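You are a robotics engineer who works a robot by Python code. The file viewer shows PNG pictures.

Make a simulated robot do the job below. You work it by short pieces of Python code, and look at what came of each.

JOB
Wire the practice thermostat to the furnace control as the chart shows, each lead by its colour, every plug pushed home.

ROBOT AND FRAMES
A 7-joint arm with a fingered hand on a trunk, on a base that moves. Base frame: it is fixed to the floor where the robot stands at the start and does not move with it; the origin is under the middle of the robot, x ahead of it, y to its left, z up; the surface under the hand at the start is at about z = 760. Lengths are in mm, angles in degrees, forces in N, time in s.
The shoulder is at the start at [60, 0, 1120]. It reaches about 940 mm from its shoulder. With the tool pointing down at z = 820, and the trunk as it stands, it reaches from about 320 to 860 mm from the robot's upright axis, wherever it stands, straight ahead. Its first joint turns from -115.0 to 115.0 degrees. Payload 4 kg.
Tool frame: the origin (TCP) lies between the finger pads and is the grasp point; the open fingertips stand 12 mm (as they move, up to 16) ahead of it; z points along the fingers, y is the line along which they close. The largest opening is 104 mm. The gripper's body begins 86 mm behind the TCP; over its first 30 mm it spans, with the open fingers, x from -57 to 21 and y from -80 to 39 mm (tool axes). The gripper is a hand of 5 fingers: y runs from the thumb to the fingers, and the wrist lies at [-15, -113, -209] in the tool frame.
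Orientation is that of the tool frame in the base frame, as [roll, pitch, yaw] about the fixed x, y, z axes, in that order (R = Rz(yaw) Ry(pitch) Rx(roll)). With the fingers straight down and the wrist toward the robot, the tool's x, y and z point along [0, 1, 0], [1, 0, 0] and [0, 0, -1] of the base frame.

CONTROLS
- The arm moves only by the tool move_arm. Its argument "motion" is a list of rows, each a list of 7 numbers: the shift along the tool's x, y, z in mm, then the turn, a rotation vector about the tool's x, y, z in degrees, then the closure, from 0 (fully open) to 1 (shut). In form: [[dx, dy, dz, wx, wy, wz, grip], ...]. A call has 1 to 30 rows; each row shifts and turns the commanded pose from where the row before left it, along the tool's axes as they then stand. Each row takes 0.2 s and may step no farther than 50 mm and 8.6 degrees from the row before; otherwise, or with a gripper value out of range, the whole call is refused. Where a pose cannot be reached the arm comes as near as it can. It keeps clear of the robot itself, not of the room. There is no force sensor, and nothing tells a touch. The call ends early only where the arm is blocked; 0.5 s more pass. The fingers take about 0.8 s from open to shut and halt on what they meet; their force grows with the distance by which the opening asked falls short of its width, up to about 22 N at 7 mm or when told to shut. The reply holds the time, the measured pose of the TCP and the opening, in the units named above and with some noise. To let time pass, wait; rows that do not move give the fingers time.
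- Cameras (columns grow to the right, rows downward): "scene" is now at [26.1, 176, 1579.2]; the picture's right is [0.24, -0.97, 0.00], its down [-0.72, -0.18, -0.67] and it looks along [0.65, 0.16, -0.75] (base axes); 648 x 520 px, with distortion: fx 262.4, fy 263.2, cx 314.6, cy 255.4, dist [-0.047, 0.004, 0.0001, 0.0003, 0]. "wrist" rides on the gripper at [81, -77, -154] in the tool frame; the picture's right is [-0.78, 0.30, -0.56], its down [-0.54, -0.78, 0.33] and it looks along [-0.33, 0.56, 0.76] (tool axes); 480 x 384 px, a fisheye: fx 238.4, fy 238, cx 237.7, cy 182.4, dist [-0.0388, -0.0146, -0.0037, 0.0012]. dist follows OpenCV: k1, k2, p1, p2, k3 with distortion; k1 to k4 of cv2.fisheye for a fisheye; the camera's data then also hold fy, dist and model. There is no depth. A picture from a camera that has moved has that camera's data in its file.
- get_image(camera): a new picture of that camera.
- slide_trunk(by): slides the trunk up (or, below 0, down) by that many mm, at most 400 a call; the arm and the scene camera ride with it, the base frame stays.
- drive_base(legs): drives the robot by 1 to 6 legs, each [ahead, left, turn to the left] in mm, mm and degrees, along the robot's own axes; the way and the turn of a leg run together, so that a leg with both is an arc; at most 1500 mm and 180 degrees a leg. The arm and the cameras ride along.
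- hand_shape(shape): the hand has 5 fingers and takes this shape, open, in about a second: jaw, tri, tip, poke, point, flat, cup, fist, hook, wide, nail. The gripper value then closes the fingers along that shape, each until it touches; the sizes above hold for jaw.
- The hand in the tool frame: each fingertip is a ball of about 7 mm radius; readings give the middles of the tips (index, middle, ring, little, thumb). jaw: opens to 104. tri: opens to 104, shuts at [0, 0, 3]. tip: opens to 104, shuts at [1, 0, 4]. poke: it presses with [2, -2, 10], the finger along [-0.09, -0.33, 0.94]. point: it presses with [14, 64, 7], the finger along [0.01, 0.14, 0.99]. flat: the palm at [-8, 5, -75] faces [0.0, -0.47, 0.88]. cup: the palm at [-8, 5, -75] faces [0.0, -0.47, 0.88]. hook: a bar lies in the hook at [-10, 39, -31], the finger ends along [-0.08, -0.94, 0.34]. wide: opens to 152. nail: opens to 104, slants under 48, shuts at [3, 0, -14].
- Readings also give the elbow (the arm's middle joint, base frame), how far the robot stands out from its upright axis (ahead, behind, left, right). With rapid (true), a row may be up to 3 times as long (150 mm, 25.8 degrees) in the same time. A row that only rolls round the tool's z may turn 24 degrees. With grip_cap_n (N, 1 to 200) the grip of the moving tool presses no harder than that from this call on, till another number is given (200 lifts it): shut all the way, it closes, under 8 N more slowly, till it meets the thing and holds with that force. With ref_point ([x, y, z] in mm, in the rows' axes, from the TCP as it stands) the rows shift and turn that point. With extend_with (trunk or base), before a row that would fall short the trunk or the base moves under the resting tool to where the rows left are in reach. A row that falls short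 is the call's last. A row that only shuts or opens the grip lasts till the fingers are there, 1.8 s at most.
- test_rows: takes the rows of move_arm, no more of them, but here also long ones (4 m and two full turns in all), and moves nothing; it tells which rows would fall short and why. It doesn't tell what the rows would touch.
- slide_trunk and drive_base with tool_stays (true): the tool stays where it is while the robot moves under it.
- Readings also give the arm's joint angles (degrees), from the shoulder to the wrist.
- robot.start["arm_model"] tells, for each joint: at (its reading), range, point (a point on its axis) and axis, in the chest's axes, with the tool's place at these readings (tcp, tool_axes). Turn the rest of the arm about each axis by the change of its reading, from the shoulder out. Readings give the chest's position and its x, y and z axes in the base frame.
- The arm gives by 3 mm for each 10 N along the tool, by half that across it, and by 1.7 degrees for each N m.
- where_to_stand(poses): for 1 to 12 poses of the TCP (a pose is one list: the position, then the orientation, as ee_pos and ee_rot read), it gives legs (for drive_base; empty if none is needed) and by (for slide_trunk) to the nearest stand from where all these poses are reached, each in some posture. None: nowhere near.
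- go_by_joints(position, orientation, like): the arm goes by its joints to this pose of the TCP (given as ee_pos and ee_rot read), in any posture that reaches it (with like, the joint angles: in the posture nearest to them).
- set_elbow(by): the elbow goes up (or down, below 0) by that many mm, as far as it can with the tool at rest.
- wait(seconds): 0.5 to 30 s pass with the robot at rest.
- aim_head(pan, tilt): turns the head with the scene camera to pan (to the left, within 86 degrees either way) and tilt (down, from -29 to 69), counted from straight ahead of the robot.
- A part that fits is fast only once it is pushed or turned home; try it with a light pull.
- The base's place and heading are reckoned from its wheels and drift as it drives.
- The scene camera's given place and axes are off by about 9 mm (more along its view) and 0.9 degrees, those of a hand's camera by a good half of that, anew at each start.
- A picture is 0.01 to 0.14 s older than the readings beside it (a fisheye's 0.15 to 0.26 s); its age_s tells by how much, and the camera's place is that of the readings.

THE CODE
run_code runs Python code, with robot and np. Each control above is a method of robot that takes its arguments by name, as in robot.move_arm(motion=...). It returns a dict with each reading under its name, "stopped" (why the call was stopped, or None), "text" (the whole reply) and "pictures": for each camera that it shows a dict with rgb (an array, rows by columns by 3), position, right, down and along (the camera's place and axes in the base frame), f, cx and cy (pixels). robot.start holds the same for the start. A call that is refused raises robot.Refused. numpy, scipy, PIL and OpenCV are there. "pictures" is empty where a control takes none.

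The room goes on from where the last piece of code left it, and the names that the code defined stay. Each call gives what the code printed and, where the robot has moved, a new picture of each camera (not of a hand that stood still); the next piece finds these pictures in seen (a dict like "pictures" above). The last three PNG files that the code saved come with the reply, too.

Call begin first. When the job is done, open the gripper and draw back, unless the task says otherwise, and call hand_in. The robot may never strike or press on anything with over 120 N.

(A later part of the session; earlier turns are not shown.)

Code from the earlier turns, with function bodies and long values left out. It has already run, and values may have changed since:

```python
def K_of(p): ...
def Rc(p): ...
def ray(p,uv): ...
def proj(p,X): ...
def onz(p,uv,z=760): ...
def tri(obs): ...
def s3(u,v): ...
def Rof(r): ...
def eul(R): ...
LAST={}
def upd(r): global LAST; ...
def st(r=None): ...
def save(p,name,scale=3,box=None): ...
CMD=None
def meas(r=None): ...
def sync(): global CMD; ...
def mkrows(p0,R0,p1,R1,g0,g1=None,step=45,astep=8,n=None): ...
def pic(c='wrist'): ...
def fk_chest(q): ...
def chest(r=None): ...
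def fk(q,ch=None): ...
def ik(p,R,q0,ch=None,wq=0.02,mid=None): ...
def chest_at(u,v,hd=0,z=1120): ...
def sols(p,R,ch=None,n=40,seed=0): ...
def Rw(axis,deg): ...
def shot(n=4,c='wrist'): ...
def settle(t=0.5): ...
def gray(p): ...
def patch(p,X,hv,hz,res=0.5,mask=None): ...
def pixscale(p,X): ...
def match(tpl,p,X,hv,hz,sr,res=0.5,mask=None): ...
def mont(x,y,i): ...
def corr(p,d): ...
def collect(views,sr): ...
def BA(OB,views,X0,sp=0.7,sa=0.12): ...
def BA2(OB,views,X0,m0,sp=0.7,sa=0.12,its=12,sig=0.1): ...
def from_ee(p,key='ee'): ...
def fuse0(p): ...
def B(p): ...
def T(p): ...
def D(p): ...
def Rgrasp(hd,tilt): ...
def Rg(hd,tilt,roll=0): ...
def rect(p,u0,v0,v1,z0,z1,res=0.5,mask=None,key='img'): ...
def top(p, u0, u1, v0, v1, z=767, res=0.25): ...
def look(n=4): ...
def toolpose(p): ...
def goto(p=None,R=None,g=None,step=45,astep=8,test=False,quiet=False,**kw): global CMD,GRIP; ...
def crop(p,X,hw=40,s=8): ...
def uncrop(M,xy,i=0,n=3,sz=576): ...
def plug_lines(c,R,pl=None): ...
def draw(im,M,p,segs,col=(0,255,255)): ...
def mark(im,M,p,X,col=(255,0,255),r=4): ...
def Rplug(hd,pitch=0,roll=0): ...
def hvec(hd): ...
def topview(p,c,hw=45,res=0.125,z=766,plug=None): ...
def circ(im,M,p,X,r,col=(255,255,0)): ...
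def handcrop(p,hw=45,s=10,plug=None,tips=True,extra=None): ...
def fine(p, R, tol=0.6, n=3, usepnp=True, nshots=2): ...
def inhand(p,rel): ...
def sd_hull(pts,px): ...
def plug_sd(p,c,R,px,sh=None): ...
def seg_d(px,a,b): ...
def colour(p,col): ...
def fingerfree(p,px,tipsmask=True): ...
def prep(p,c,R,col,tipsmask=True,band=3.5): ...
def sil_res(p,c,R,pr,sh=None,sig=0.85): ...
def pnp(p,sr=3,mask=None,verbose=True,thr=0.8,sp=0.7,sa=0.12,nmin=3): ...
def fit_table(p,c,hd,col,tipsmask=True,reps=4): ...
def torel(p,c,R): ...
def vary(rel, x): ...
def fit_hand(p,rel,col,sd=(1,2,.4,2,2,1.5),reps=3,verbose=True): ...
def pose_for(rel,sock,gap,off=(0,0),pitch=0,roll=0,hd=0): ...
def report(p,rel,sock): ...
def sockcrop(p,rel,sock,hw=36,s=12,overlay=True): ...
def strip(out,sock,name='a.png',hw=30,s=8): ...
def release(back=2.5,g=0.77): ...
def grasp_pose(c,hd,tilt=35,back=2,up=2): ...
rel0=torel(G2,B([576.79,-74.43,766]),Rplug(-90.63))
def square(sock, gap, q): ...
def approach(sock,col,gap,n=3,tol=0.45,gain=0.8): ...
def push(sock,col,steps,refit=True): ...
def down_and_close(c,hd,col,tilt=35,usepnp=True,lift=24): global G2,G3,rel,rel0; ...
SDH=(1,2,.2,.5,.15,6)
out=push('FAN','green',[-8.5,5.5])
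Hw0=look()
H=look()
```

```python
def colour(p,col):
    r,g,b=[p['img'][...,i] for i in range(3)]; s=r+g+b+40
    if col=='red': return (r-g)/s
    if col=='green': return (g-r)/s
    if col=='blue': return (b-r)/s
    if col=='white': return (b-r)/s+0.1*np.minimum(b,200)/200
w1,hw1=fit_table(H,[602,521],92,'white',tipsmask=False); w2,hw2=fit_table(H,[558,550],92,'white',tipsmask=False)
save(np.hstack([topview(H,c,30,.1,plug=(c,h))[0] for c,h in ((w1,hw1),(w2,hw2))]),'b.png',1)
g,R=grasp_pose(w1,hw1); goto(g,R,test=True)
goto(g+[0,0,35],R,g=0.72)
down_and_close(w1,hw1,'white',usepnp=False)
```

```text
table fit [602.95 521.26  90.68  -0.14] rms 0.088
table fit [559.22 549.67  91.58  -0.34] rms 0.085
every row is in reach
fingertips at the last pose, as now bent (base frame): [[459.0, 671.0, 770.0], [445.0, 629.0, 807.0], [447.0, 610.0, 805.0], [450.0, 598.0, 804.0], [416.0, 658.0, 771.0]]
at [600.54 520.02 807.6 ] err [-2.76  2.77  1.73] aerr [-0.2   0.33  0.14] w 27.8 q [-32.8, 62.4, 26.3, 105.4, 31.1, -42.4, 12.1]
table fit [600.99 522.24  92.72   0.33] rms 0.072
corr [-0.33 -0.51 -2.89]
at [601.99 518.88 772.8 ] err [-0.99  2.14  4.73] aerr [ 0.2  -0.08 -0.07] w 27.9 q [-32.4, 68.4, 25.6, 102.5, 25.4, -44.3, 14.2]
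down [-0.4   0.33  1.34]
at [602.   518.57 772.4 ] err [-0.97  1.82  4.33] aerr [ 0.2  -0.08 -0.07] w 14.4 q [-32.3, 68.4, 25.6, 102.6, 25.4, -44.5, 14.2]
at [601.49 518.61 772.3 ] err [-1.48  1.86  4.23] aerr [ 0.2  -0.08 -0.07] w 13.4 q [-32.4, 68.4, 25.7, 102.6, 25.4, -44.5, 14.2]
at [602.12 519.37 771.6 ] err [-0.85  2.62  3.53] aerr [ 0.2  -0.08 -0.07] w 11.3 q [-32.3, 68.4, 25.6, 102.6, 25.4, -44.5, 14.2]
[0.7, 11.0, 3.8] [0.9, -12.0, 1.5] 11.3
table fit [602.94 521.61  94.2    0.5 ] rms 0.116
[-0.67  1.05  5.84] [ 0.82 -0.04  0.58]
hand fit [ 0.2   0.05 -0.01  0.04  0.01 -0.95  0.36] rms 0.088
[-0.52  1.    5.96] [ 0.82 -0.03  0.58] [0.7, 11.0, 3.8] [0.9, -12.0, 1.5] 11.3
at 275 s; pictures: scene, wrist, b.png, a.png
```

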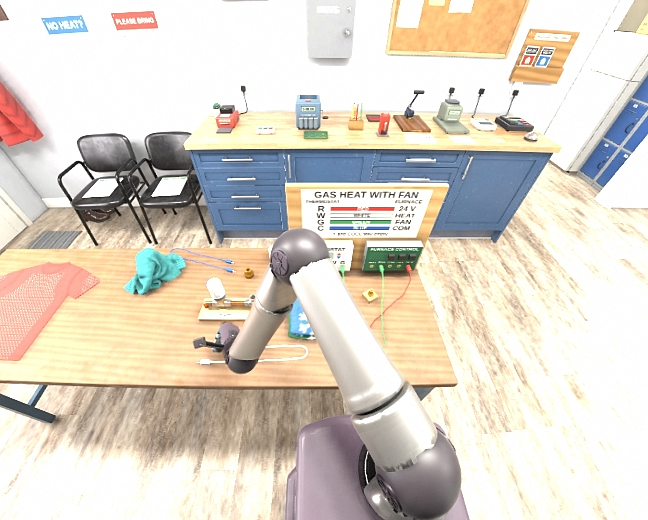

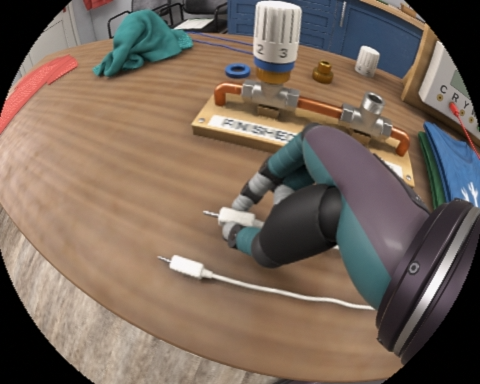

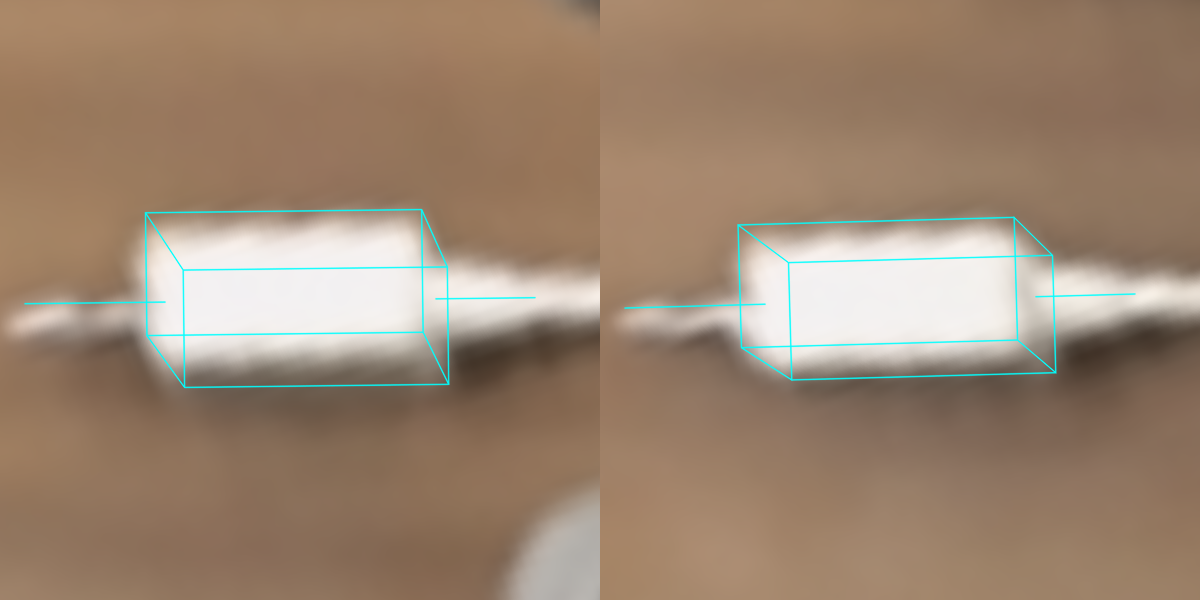

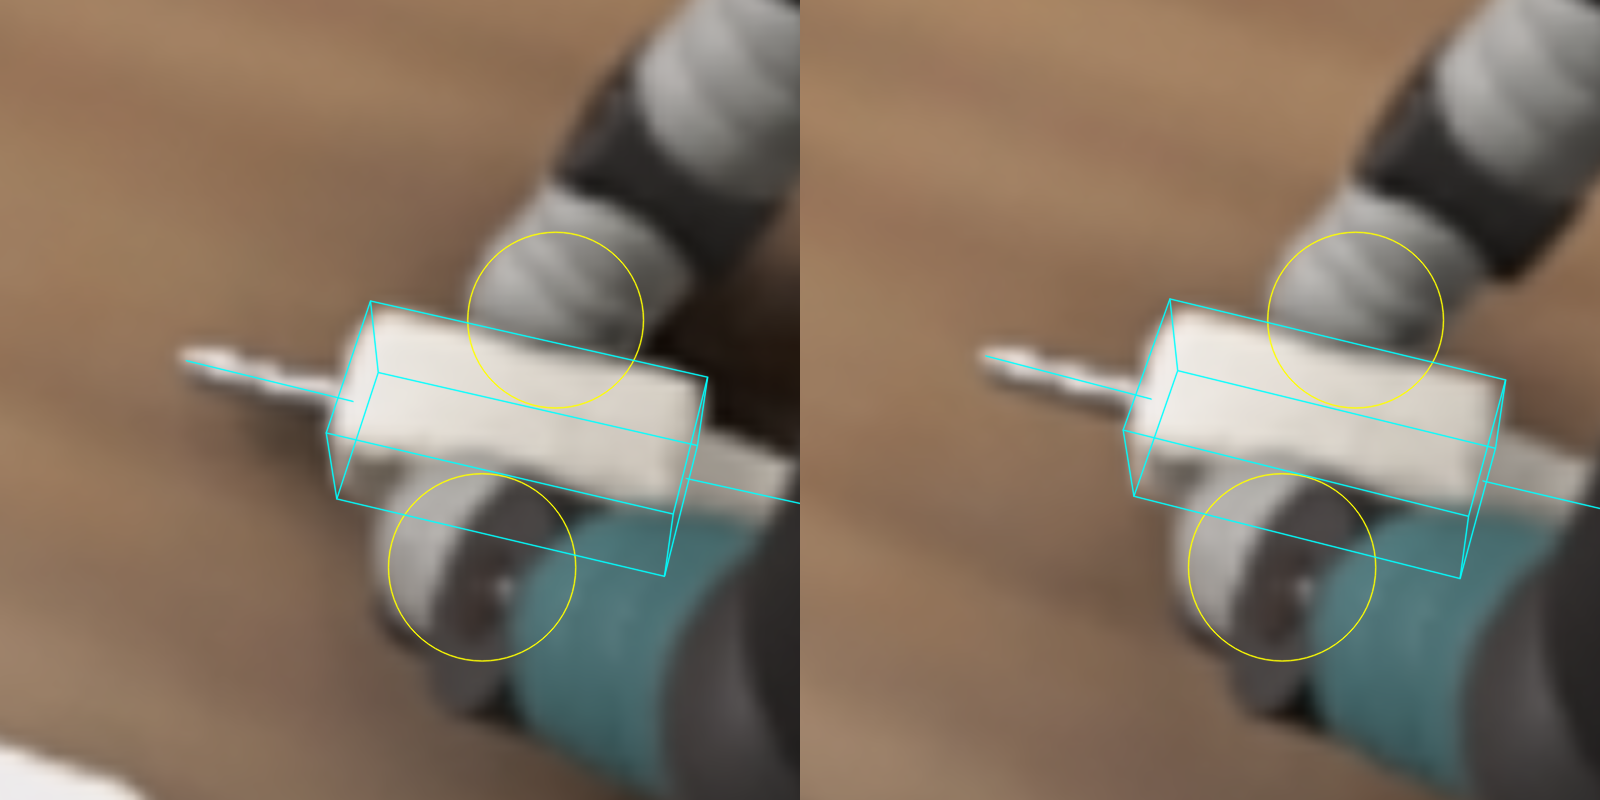

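```python
goto(B([600,480,900]),step=20)
goto(B([620,300,950]),Rg(45,35),step=20)
goto(B([720,150,930]),Rg(0,35),step=20); settle(); q=look(); save(q,'b.png',2); rel=fit_hand(q,rel0,'white',sd=SDH)
ROLL=-10
p,R=pose_for(rel,'W',50,roll=ROLL); goto(p+[0,0,35],R,step=15)
p,R=pose_for(rel,'W',14,roll=ROLL); goto(p,R,step=8); settle()
I1=pnp(look(6)); rel=fit_hand(I1,rel0,'white',sd=SDH,reps=4); report(I1,rel,'W')
save(np.hstack([sockcrop(I1,rel,'W',overlay=o)[0] for o in (0,1)]),'a.png',1)
```

```text
at [599.63 481.32 901.9 ] err [-0.37  1.32  1.9 ] aerr [ 0.2  -0.16 -0.02] w 11.3 q [-27.7, 44.2, 27.7, 116.4, 34.8, -34.7, 10.7]
at [618.22 298.87 953.1 ] err [-1.78 -1.13  3.1 ] aerr [0.42 0.28 0.13] w 11.3 q [-28.2, 27.3, 24.8, 131.0, 78.0, -50.2, 15.3]
at [719.04 152.09 932.  ] err [-0.96  2.09  2.  ] aerr [0.08 0.3  0.25] w 11.3 q [-18.7, 38.3, 16.1, 113.1, 102.5, -60.7, 13.6]
hand fit [ 0.52  0.35 -0.01  0.15  0.01 -3.77  0.55] rms 0.12
at [826.97 130.66 864.8 ] err [-3.39  1.82 -0.19] aerr [0.41 0.13 0.17] w 11.3 q [-18.7, 58.3, 9.5, 90.9, 95.4, -63.8, 6.0]
at [864.68 130.65 832.3 ] err [-1.69  1.81  2.31] aerr [0.49 0.14 0.23] w 11.3 q [-17.9, 65.8, 8.9, 81.0, 94.8, -62.8, 3.1]
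pnp n 23 med px 0.045 tcp shift [-0.16 -0.6   0.42] rot [-0.   -0.01  0.08]
hand fit [ 0.16  0.14 -0.03  0.06  0.02 -1.69  0.44] rms 0.067
tip-socket (u,v,z) [-16.59   2.79   1.07] yaw 2.2 pitch -0.4 w 11.3 tips [0.7, 11.0, 3.8] [0.6, -11.7, 2.4]
at 287 s; pictures: scene, wrist, b.png, a.png
```

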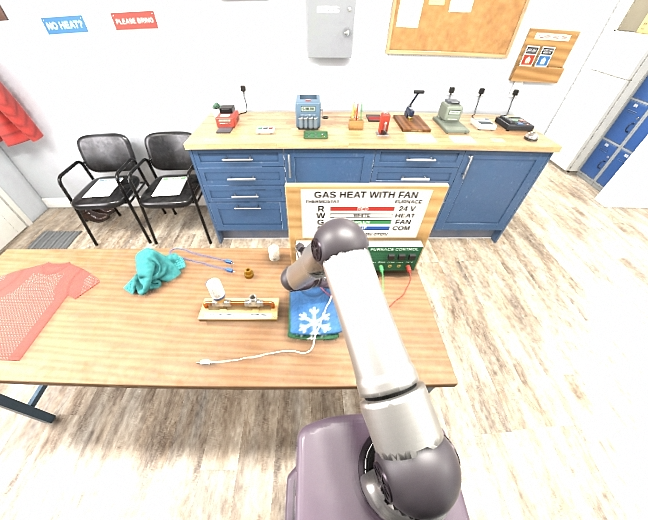

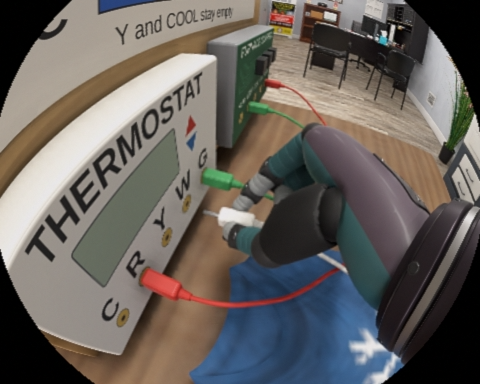

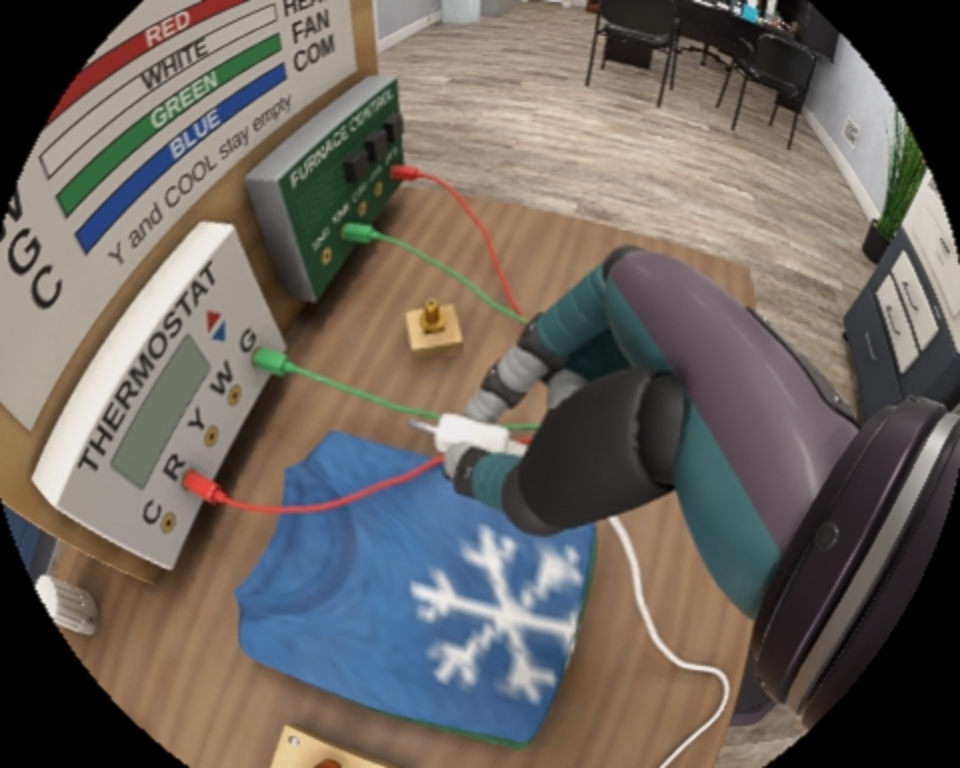

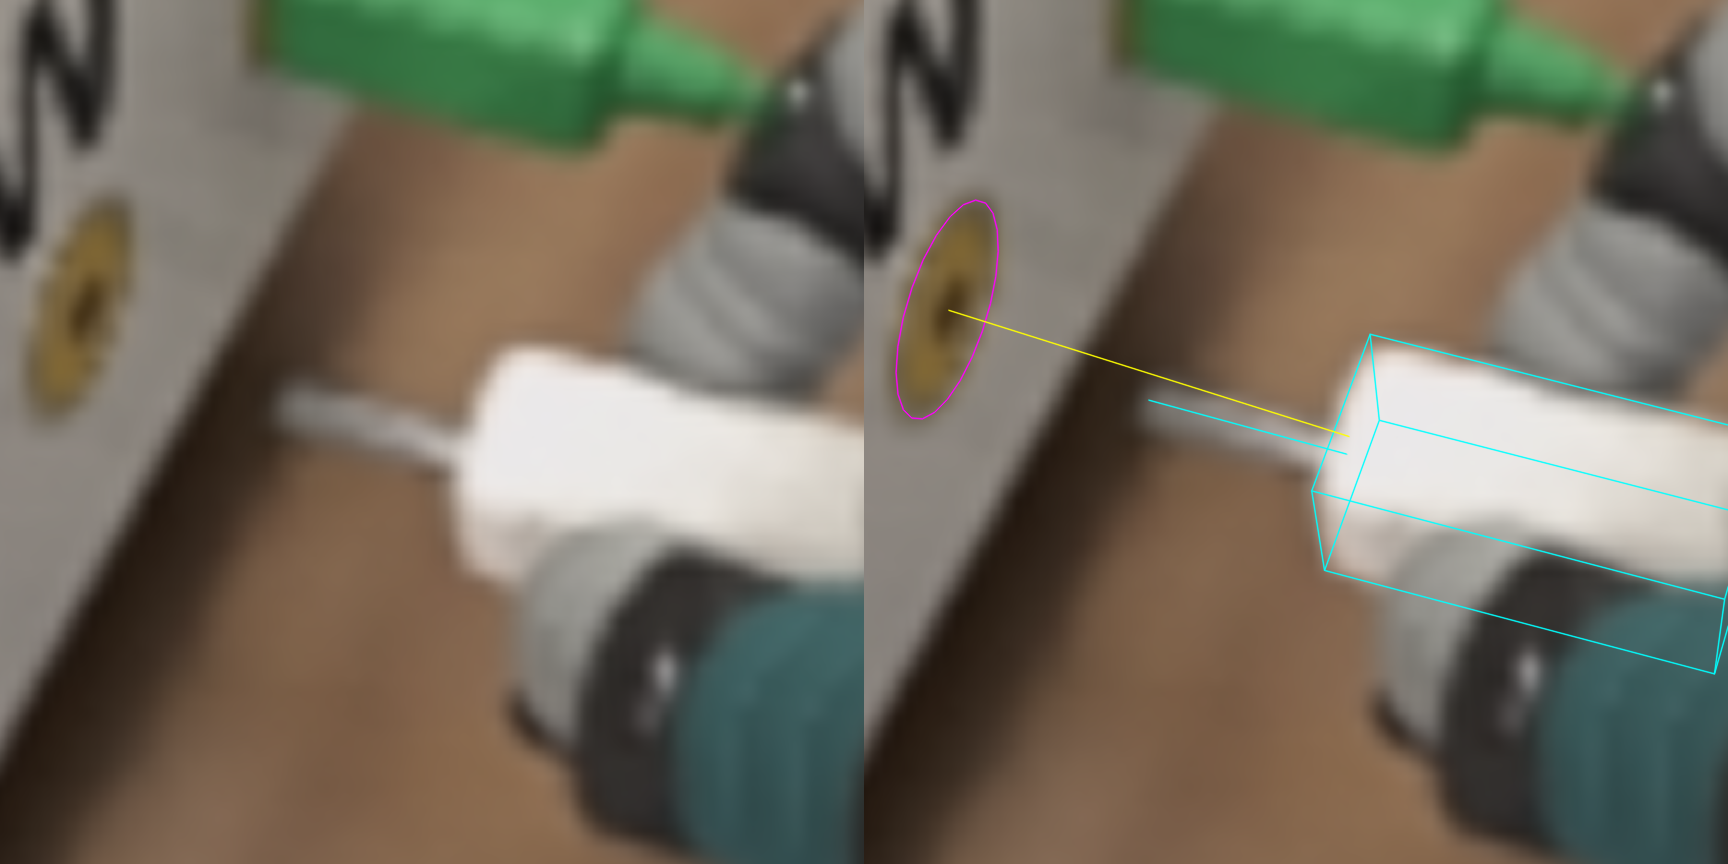

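```python
def square(sock,gap,q):
    p,R=pose_for(rel,sock,gap,roll=ROLL); lag=CMD[0]-toolpose(q)[0]; goto(p+lag,R,step=8,quiet=True)
def colour(p,col):
    r,g,b=[p['img'][...,i] for i in range(3)]; s=r+g+b+40
    if col=='red': return (r-g)/s
    if col=='green': return (g-r)/s
    if col=='blue': return (b-r)/s
    if col=='white': return (b-r)/s+0.1*np.minimum(b,200)/200 if not NEAR else np.minimum(b,215)/215
NEAR=True
r_=fit_hand(I1,rel,'white',sd=SDH); report(I1,r_,'W'); rel=r_
square('W',10,I1)
BIAS=np.array([0,0.5,0])
q,r2=approach('W','white',3); rel=r2
out=[(q,r2)]; strip(out,'W',hw=36,s=10)
```

```text
hand fit [ 0.04 -0.09 -0.02  0.07  0.01  0.23  0.15] rms 0.081
tip-socket (u,v,z) [-16.55   2.8    1.04] yaw 2.5 pitch -0.4 w 11.3 tips [0.7, 11.0, 3.8] [0.6, -11.7, 2.4]
n 23 tip-socket (u,v,z) [-10.04  -0.09   0.34] yaw -0.2 pitch -0.1 w 11.3 tips [0.7, 11.0, 3.8] [0.6, -11.7, 2.4]
n 22 tip-socket (u,v,z) [-2.86 -0.92 -0.35] yaw -1.7 pitch 0.2 w 11.5 tips [0.7, 11.0, 3.8] [1.3, -12.3, 2.0]
at 289 s; pictures: scene, wrist, a.png
```

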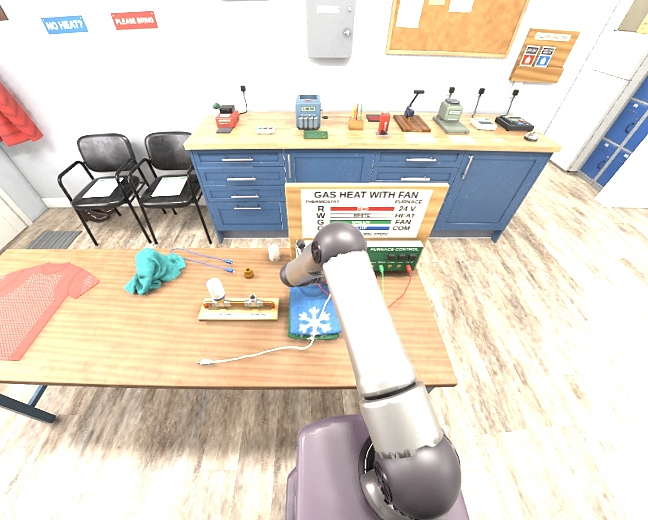

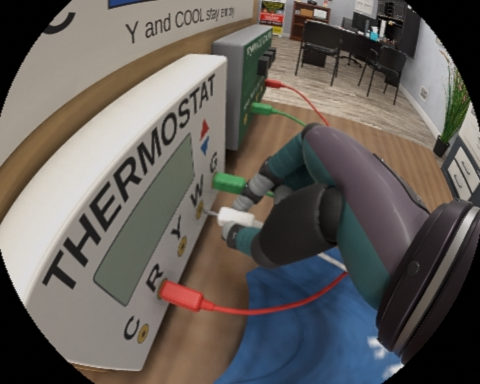

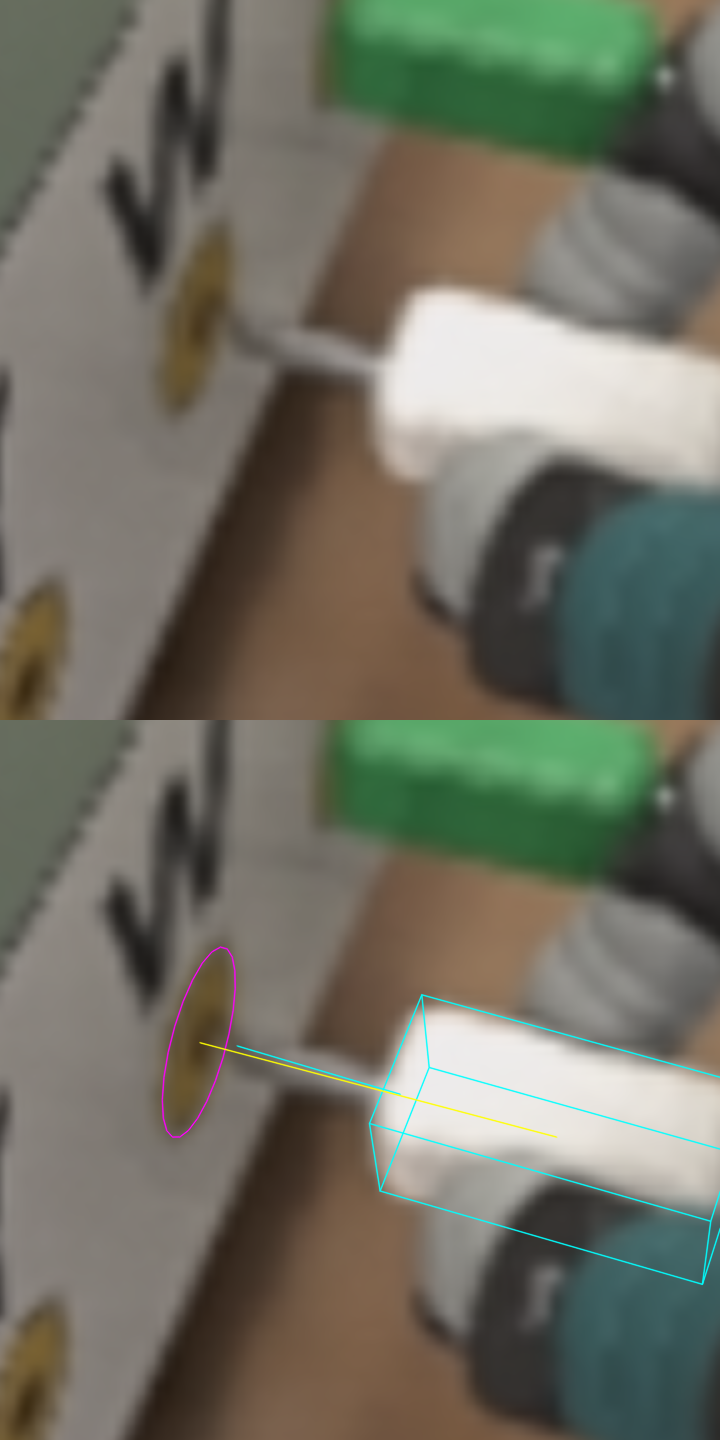

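```python
out=push('W','white',[3,3,3,3]); strip(out,'W')
```

```text
lag [ 2.4 -1.9 -1.2] slip [ 0. -0. -0.] tip-socket (u,v,z) [ 0.12 -1.18 -0.29] yaw -1.9 pitch 0.2 w 11.5 tips [0.7, 11.0, 3.8] [1.3, -12.3, 2.0]
lag [ 2.5 -1.8 -1.5] slip [-0.3 -0.  -0.1] tip-socket (u,v,z) [ 2.66 -0.9  -0.12] yaw -1.3 pitch -0.0 w 11.8 tips [0.7, 11.0, 3.8] [1.2, -11.6, 1.6]
at [885.06 128.87 831.4 ] err [-3.92  1.8   2.97] aerr [ 0.36  0.13 -0.11] w 11.9 q [-17.2, 68.8, 9.3, 74.2, 97.2, -64.7, -0.4]
lag [ 2.8 -1.5 -2.1] slip [-1.3 -0.  -0.1] tip-socket (u,v,z) [ 4.39 -0.19  0.23] yaw 0.7 pitch -0.4 w 10.5 tips [0.6, 10.1, 3.3] [0.8, -10.8, 2.3]
lag [ 3.3 -1.5 -2.4] slip [-0.9 -0.5 -0.1] tip-socket (u,v,z) [ 7.19 -0.15  0.35] yaw 2.1 pitch -0.9 w 10.1 tips [0.6, 10.1, 3.3] [0.8, -10.8, 2.3]
at 293 s; pictures: scene, wrist, a.png
```

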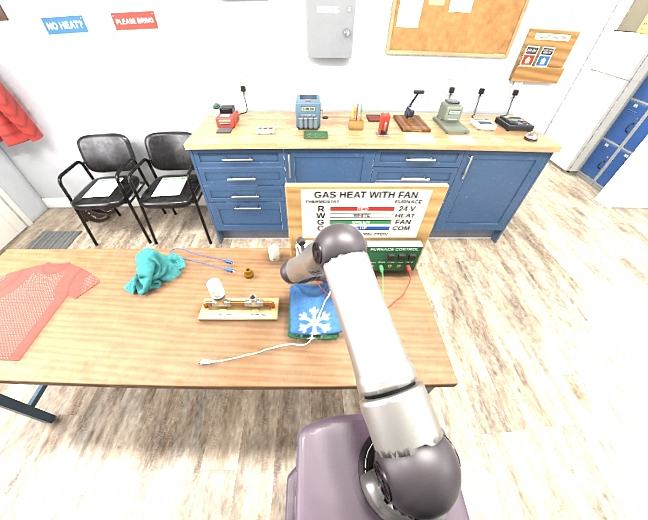

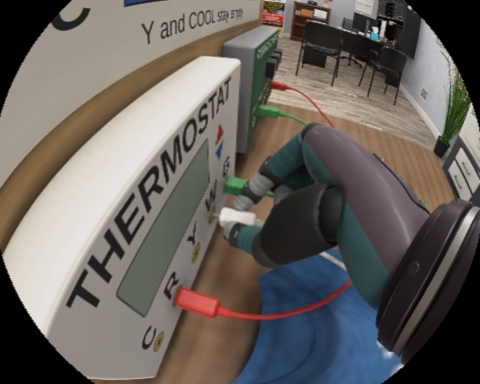

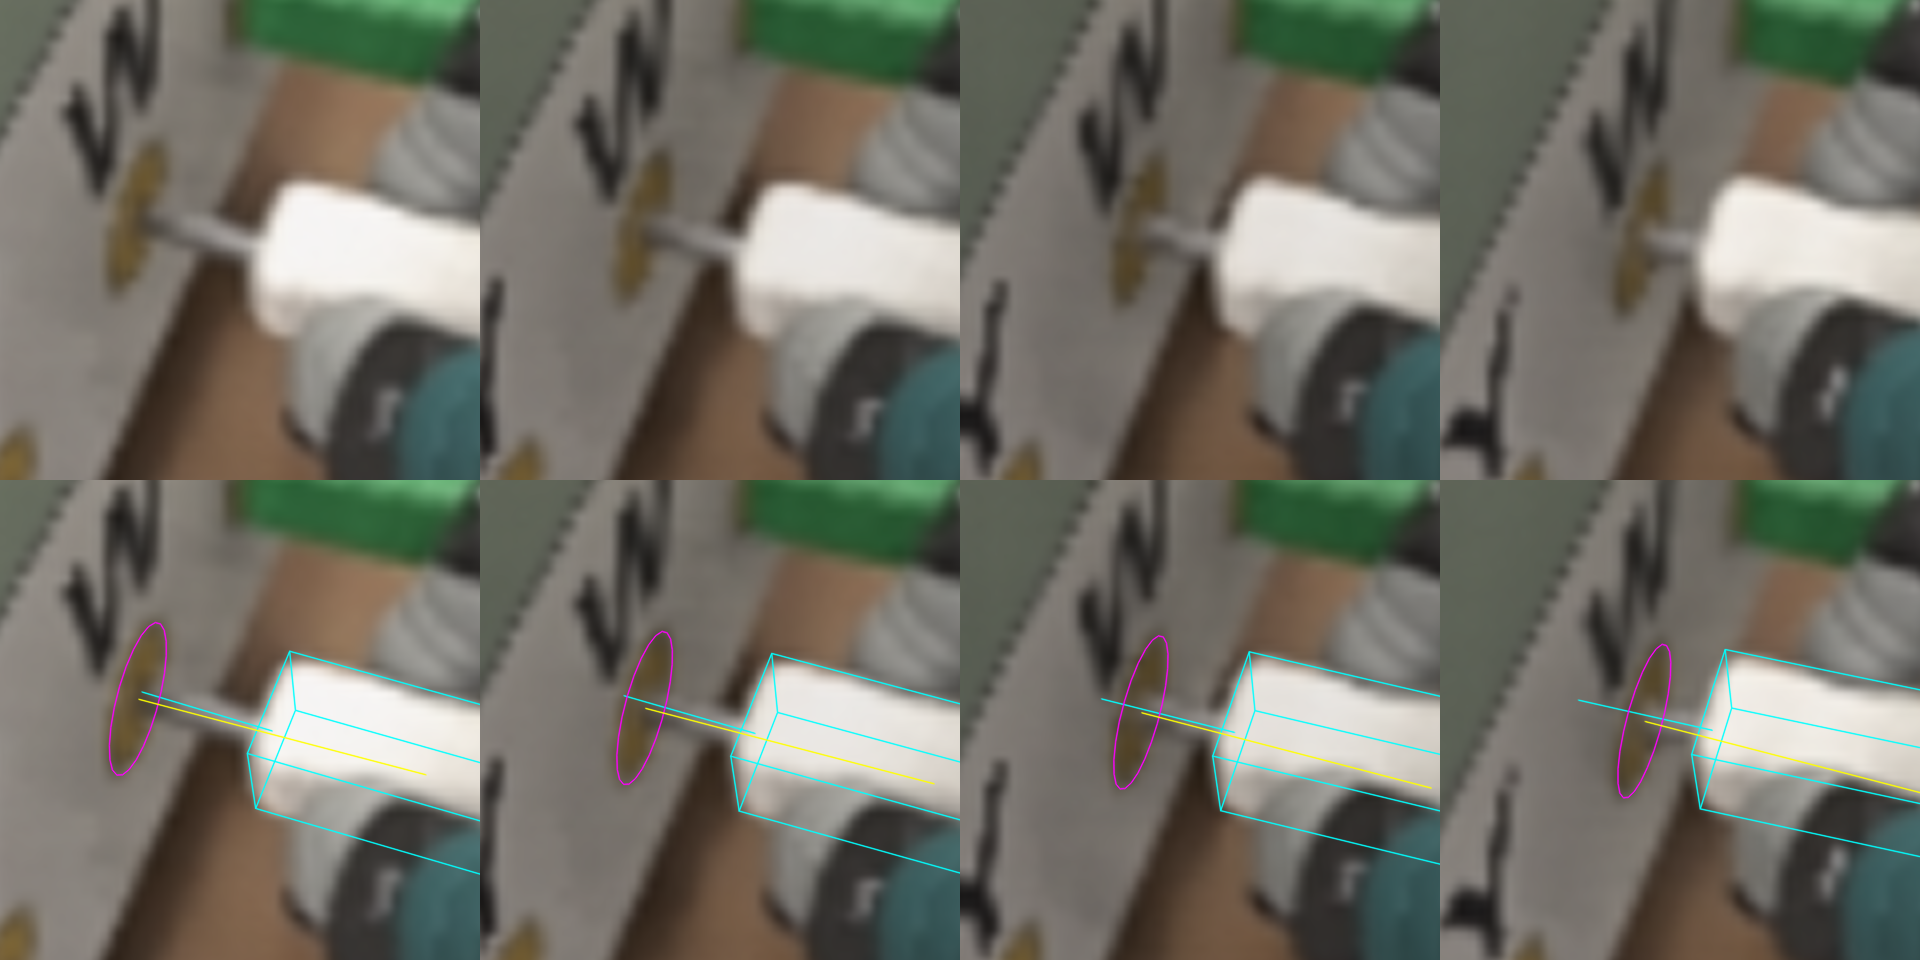

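```python
out=push('W','white',[3,3,3,2]); strip(out,'W')
```

```text
at [890.58 129.29 830.4 ] err [-4.4   2.22  1.97] aerr [ 0.36  0.13 -0.11] w 10.1 q [-17.1, 69.3, 9.4, 73.0, 97.4, -64.8, -1.2]
lag [ 4.7 -1.4 -1.9] slip [-1.2 -0.6 -0. ] tip-socket (u,v,z) [ 8.56 -0.39  0.15] yaw 1.8 pitch -0.5 w 10.1 tips [1.0, 9.7, 2.6] [1.0, -10.8, 1.7]
lag [ 4.4 -1.7 -1.5] slip [-1.2 -0.5  0. ] tip-socket (u,v,z) [11.81 -0.47 -0.09] yaw 0.6 pitch -0.1 w 10.1 tips [1.0, 9.7, 2.6] [1.0, -10.8, 1.7]
at [895.95 128.09 829.  ] err [-5.02  1.02  0.57] aerr [ 0.33  0.43 -0.11] w 10.1 q [-16.9, 70.0, 9.6, 71.4, 97.6, -64.9, -2.5]
lag [ 5.2 -1.8 -1.4] slip [-1.4 -0.5  0. ] tip-socket (u,v,z) [13.81 -0.48 -0.26] yaw 0.7 pitch -0.4 w 10.1 tips [1.0, 9.7, 2.6] [1.0, -10.8, 1.7]
at [896.32 128.3  829.  ] err [-6.65  1.23  0.57] aerr [ 0.33  0.43 -0.11] w 10.1 q [-16.9, 70.1, 9.6, 71.2, 97.7, -65.0, -2.6]
lag [ 6.9 -2.  -1.3] slip [-1.6 -0.6  0.1] tip-socket (u,v,z) [13.99 -0.49 -0.17] yaw 0.2 pitch -0.2 w 10.1 tips [1.0, 9.7, 2.6] [1.0, -10.8, 1.7]
at 298 s; pictures: scene, wrist, a.png
```

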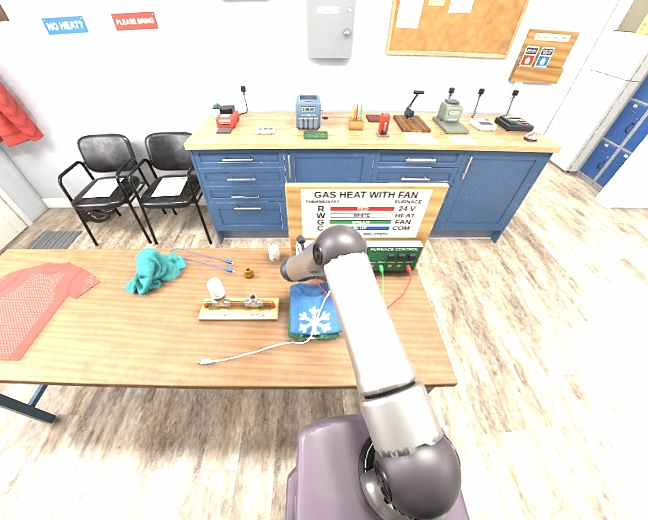

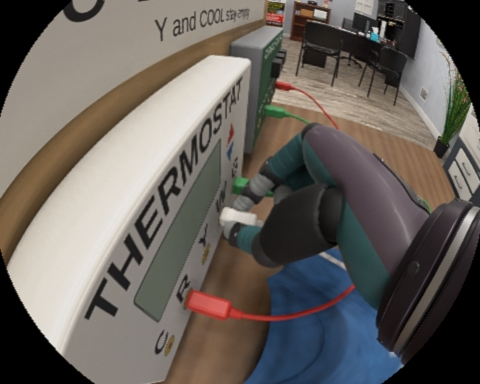

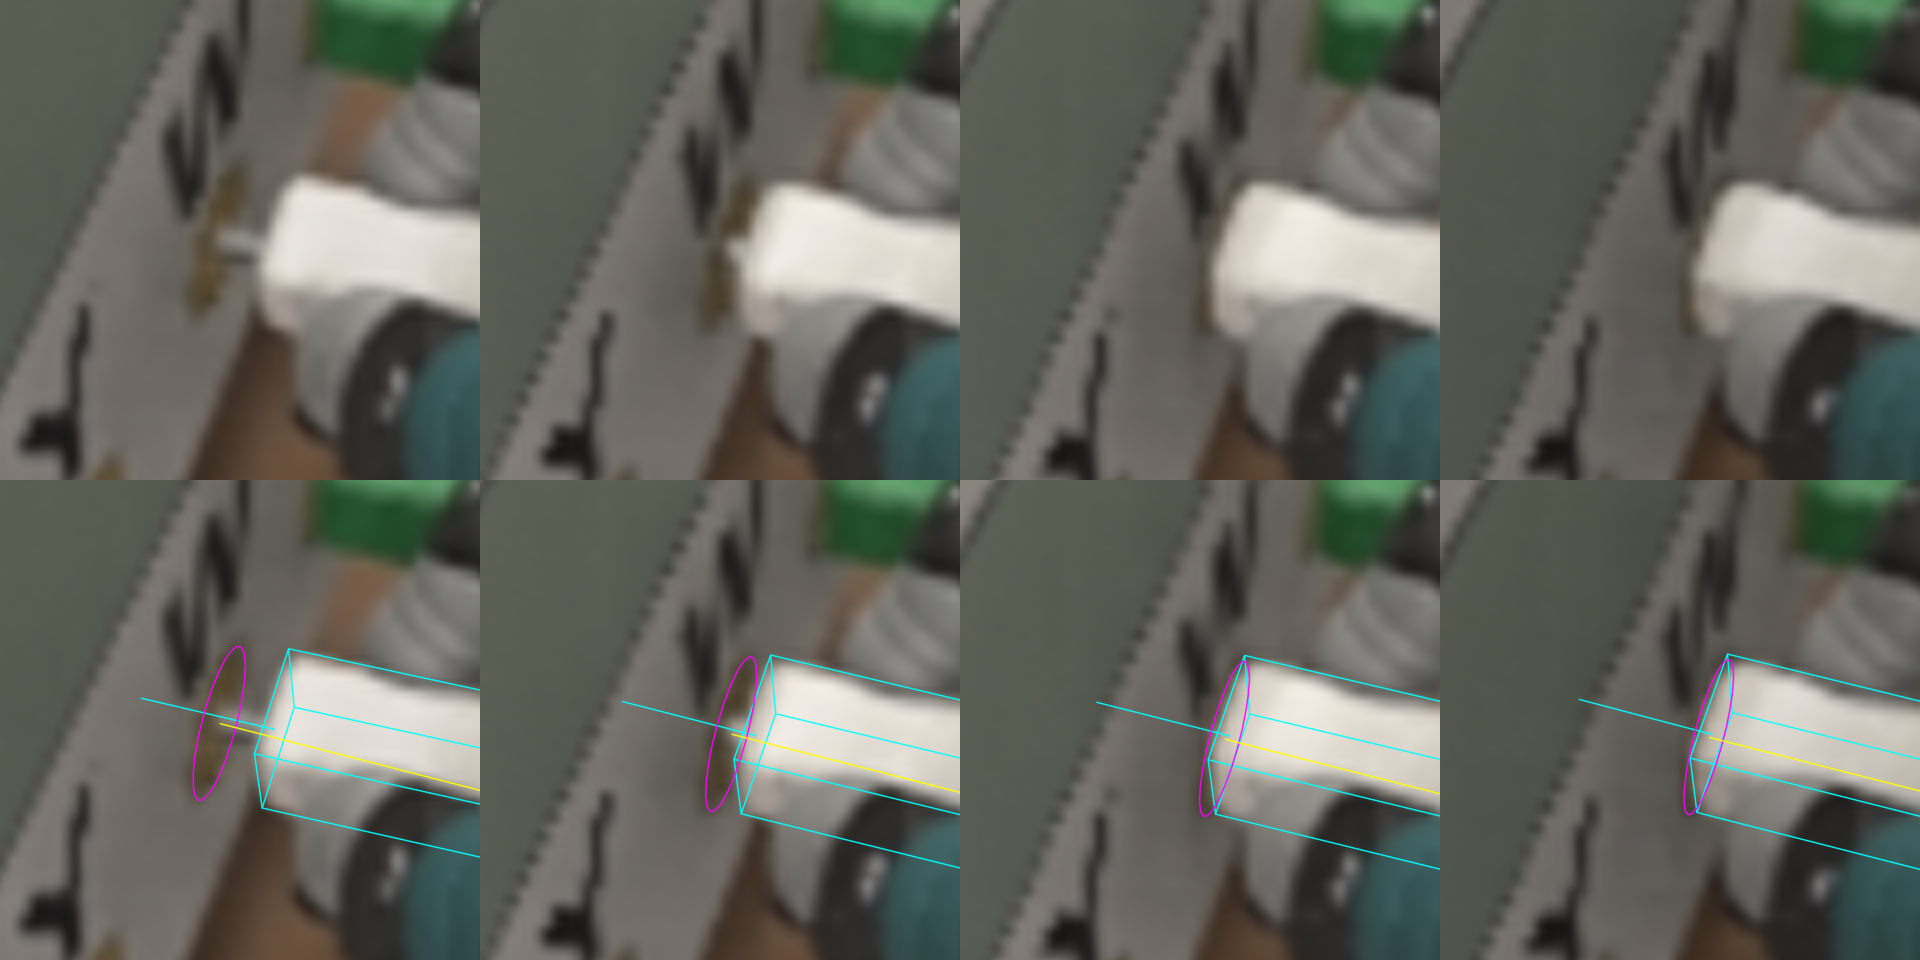

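```python
out=push('W','white',[-8,5])
release(back=3.2,g=0.81)
goto(B([790,20,900]),Rg(0,40,-25),g=0.7); settle(); K1=pnp(look())
goto(B([760,-70,900]),Rg(0,45,10)); settle(); K2=pnp(look())
goto(B([700,-10,880]),Rg(0,60,0)); settle(); K3=pnp(look())
KS=[K1,K2,K3]; ims=[crop(p,B([807,-10,790]),36,8) for p in KS]
for p,(im,M) in zip(KS,ims): mark(im,M,p,B([[807,-10,z] for z in (780,790,800,810,820)]),r=2)
save(np.hstack([i[0] for i in ims]),'a.png',1); save(K1,'b.png',2)
```

```text
lag [ 0.9 -2.  -1.1] slip [ 0.2 -0.1  0. ] tip-socket (u,v,z) [13.78 -0.93 -0.34] yaw -1.5 pitch 0.3 w 10.0 tips [1.0, 9.7, 2.6] [3.4, -11.2, 2.1]
at [895.12 129.57 829.9 ] err [-4.85  2.5   1.47] aerr [0.35 0.23 0.09] w 10.2 q [-16.8, 69.9, 9.6, 71.7, 97.4, -64.8, -2.1]
lag [ 4.7 -2.  -1. ] slip [-0.9 -0.4 -0. ] tip-socket (u,v,z) [13.85 -0.89 -0.58] yaw -0.9 pitch -0.1 w 10.1 tips [1.0, 9.7, 2.6] [0.9, -11.1, 1.4]
w 21.6
at [788.21  19.82 902.5 ] err [-1.79 -0.18  2.5 ] aerr [ 0.06  0.16 -0.26] w 31.8 q [-17.8, 54.8, 0.7, 105.9, 82.3, -69.3, 17.5]
pnp n 36 med px 0.027 tcp shift [-0.48  0.37 -0.11] rot [-0.07 -0.03 -0.05]
at [757.77 -70.31 901.3 ] err [-2.23 -0.31  1.3 ] aerr [ 0.27 -0.11 -0.28] w 31.6 q [8.6, 40.3, 2.0, 120.6, 49.4, -35.0, 47.9]
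pnp n 26 med px 0.026 tcp shift [-0.33  0.83  0.7 ] rot [ 0.05 -0.02 -0.03]
at [696.27  -6.78 880.5 ] err [-3.73  3.22  0.5 ] aerr [ 0.15 -0.   -0.25] w 31.6 q [-2.9, 55.3, 7.7, 130.6, 48.6, -74.9, 71.1]
pnp n 40 med px 0.019 tcp shift [0.43 0.37 1.63] rot [ 0.02 -0.    0.02]
at 310 s; pictures: scene, wrist, a.png, b.png
```

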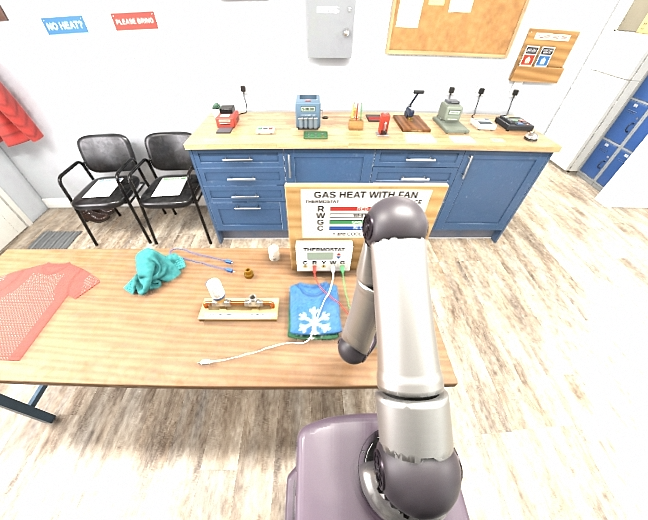

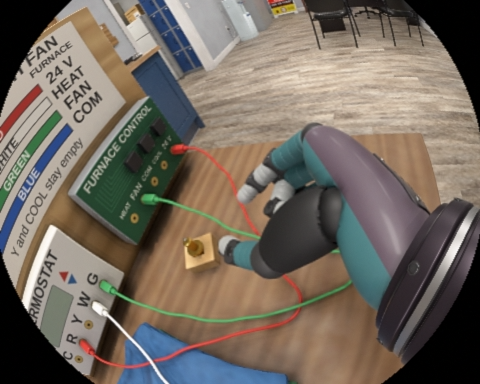

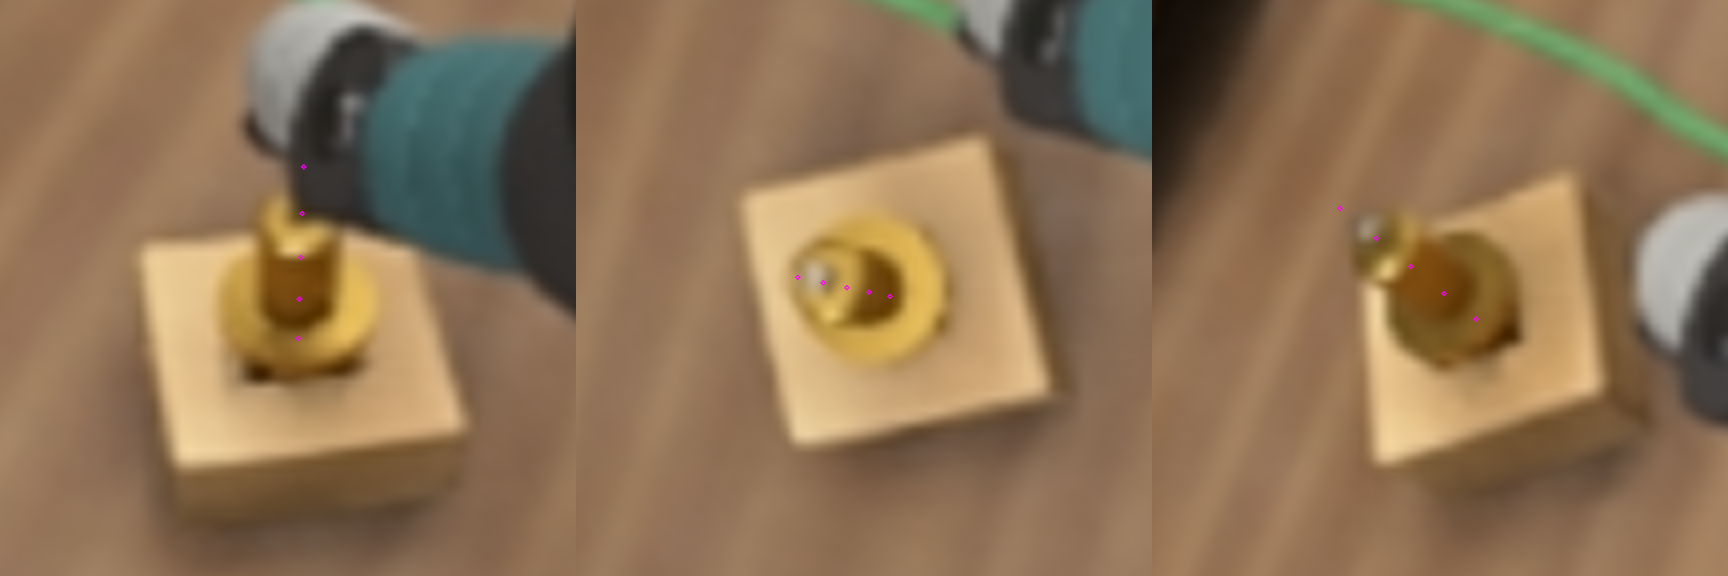

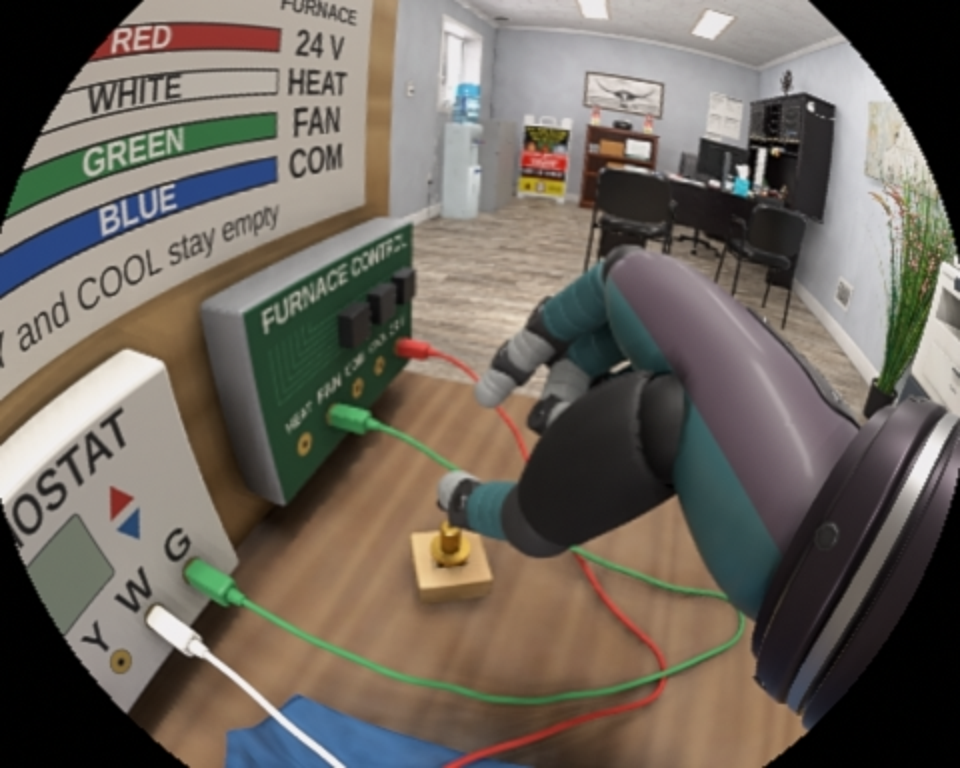

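```python
NEAR=False
goto(B([680,150,1000]),Rg(30,35))
goto(B([580,400,960]),Rg(90,35))
goto(B([545,500,860]),Rg(95,35)); settle(); H=look()
w2,hw2=fit_table(H,w2,hw2+5,'white',tipsmask=False)
save(topview(H,w2,45,.125,plug=(w2,hw2))[0],'b.png',1)
```

```text
at [ 677.84  153.7  1001.7 ] err [-2.16  3.7   1.7 ] aerr [ 0.41  0.12 -0.22] w 31.6 q [-11.6, 14.9, 16.3, 132.9, 82.9, -38.8, 3.7]
at [578.94 401.85 964.5 ] err [-1.06  1.85  4.5 ] aerr [0.3  0.16 0.01] w 31.6 q [-17.7, 26.6, 30.7, 130.5, 32.1, -28.5, 16.0]
at [544.28 499.49 863.4 ] err [-0.72 -0.51  3.4 ] aerr [-0.11  0.07 -0.05] w 31.6 q [-32.9, 51.1, 29.1, 118.0, 32.2, -43.3, 13.4]
table fit [559.76 548.71  95.62  -0.43] rms 0.094
at 316 s; pictures: scene, wrist, b.png
```

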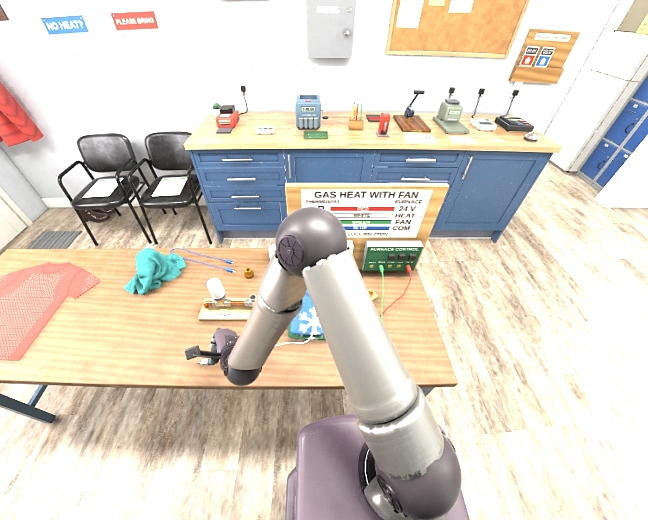

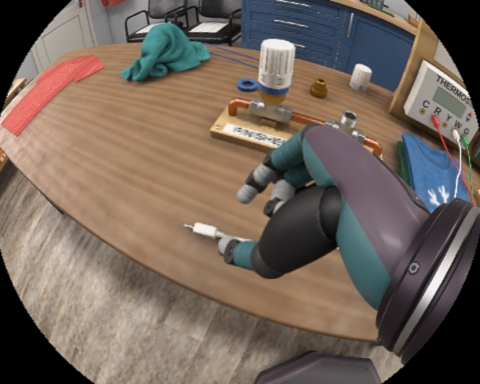

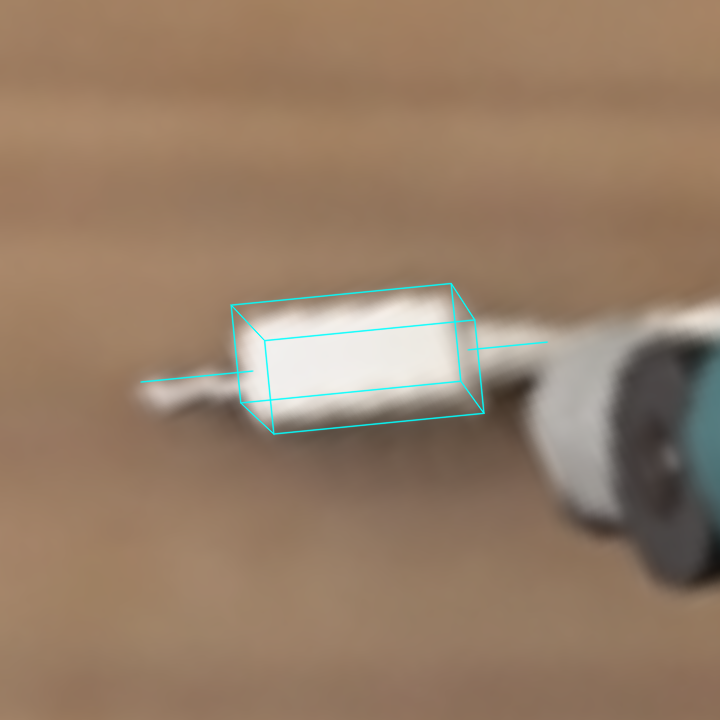

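```python
g,R=grasp_pose(w2,hw2+1); goto(g+[0,0,35],R,g=0.72)
down_and_close(w2,hw2+1,'white',usepnp=False)
def scene_crop(name,box=(170,170,470,400),s=5):
    ps=[pic('scene')['rgb'].astype(np.float32) for i in range(3)]
    save(np.clip(np.mean(ps,0),0,255).astype(np.uint8),name,s,box)
if 8<LAST['width']<14:
    goto(B([570,500,900]),step=20)
    goto(B([590,300,1000]),Rg(60,35),step=20); scene_crop('b.png',s=4)
    goto(B([620,100,1020]),Rg(15,35),step=20); settle(); save(look(),'c.png',2)
```

```text
at [557.81 545.02 808.5 ] err [-2.71  0.26  2.63] aerr [-0.12  0.15  0.09] w 29.0 q [-36.7, 62.4, 27.1, 105.9, 29.7, -42.6, 11.8]
at [559.49 546.94 784.5 ] err [-1.03  2.17  3.63] aerr [-0.12  0.15  0.09] w 29.0 q [-36.9, 66.5, 26.5, 103.8, 27.1, -43.9, 12.8]
table fit [559.02 548.7   96.69   0.27] rms 0.062
corr [ 0.27 -1.56 -3.56]
at [559.1  545.18 773.6 ] err [-1.69  1.97  5.53] aerr [-0.01  0.08 -0.11] w 29.4 q [-36.7, 68.5, 26.3, 103.0, 25.6, -44.7, 13.5]
down [-0.75 -0.55  2.27]
[2.8, 9.5, 3.1] [1.8, -13.0, 2.5] 12.4
at [558.12 545.76 794.6 ] err [-2.67  2.56  2.53] aerr [-0.02  0.16 -0.05] w 11.5 q [-36.7, 64.7, 26.8, 105.1, 28.1, -43.5, 12.5]
table fit [558.65 547.79  97.59   0.45] rms 0.111
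[ 0.28 -0.37  5.05] [ 0.82 -0.02  0.57]
hand fit [ 0.78  0.1   0.01  0.04  0.   -2.11  0.27] rms 0.091
[ 0.92 -0.48  5.49] [0.82 0.02 0.57] [0.5, 10.2, 2.8] [2.0, -12.9, 1.9] 11.6
at [568.85 500.78 900.9 ] err [-1.15  0.78  0.9 ] aerr [-0.02  0.16 -0.05] w 11.6 q [-30.2, 44.4, 28.4, 116.8, 33.3, -34.2, 10.5]
at [ 586.45  301.16 1003.7 ] err [-3.55  1.16  3.7 ] aerr [-0.    0.19  0.  ] w 11.6 q [-25.6, 11.1, 23.8, 138.3, 73.8, -34.8, 5.5]
at [ 617.66  101.14 1021.6 ] err [-2.34  1.14  1.6 ] aerr [-0.16  0.27 -0.17] w 12.2 q [-16.3, 5.1, 14.5, 139.5, 101.5, -47.2, 0.8]
at 334 s; pictures: scene, wrist, a.png, b.png, c.png
```

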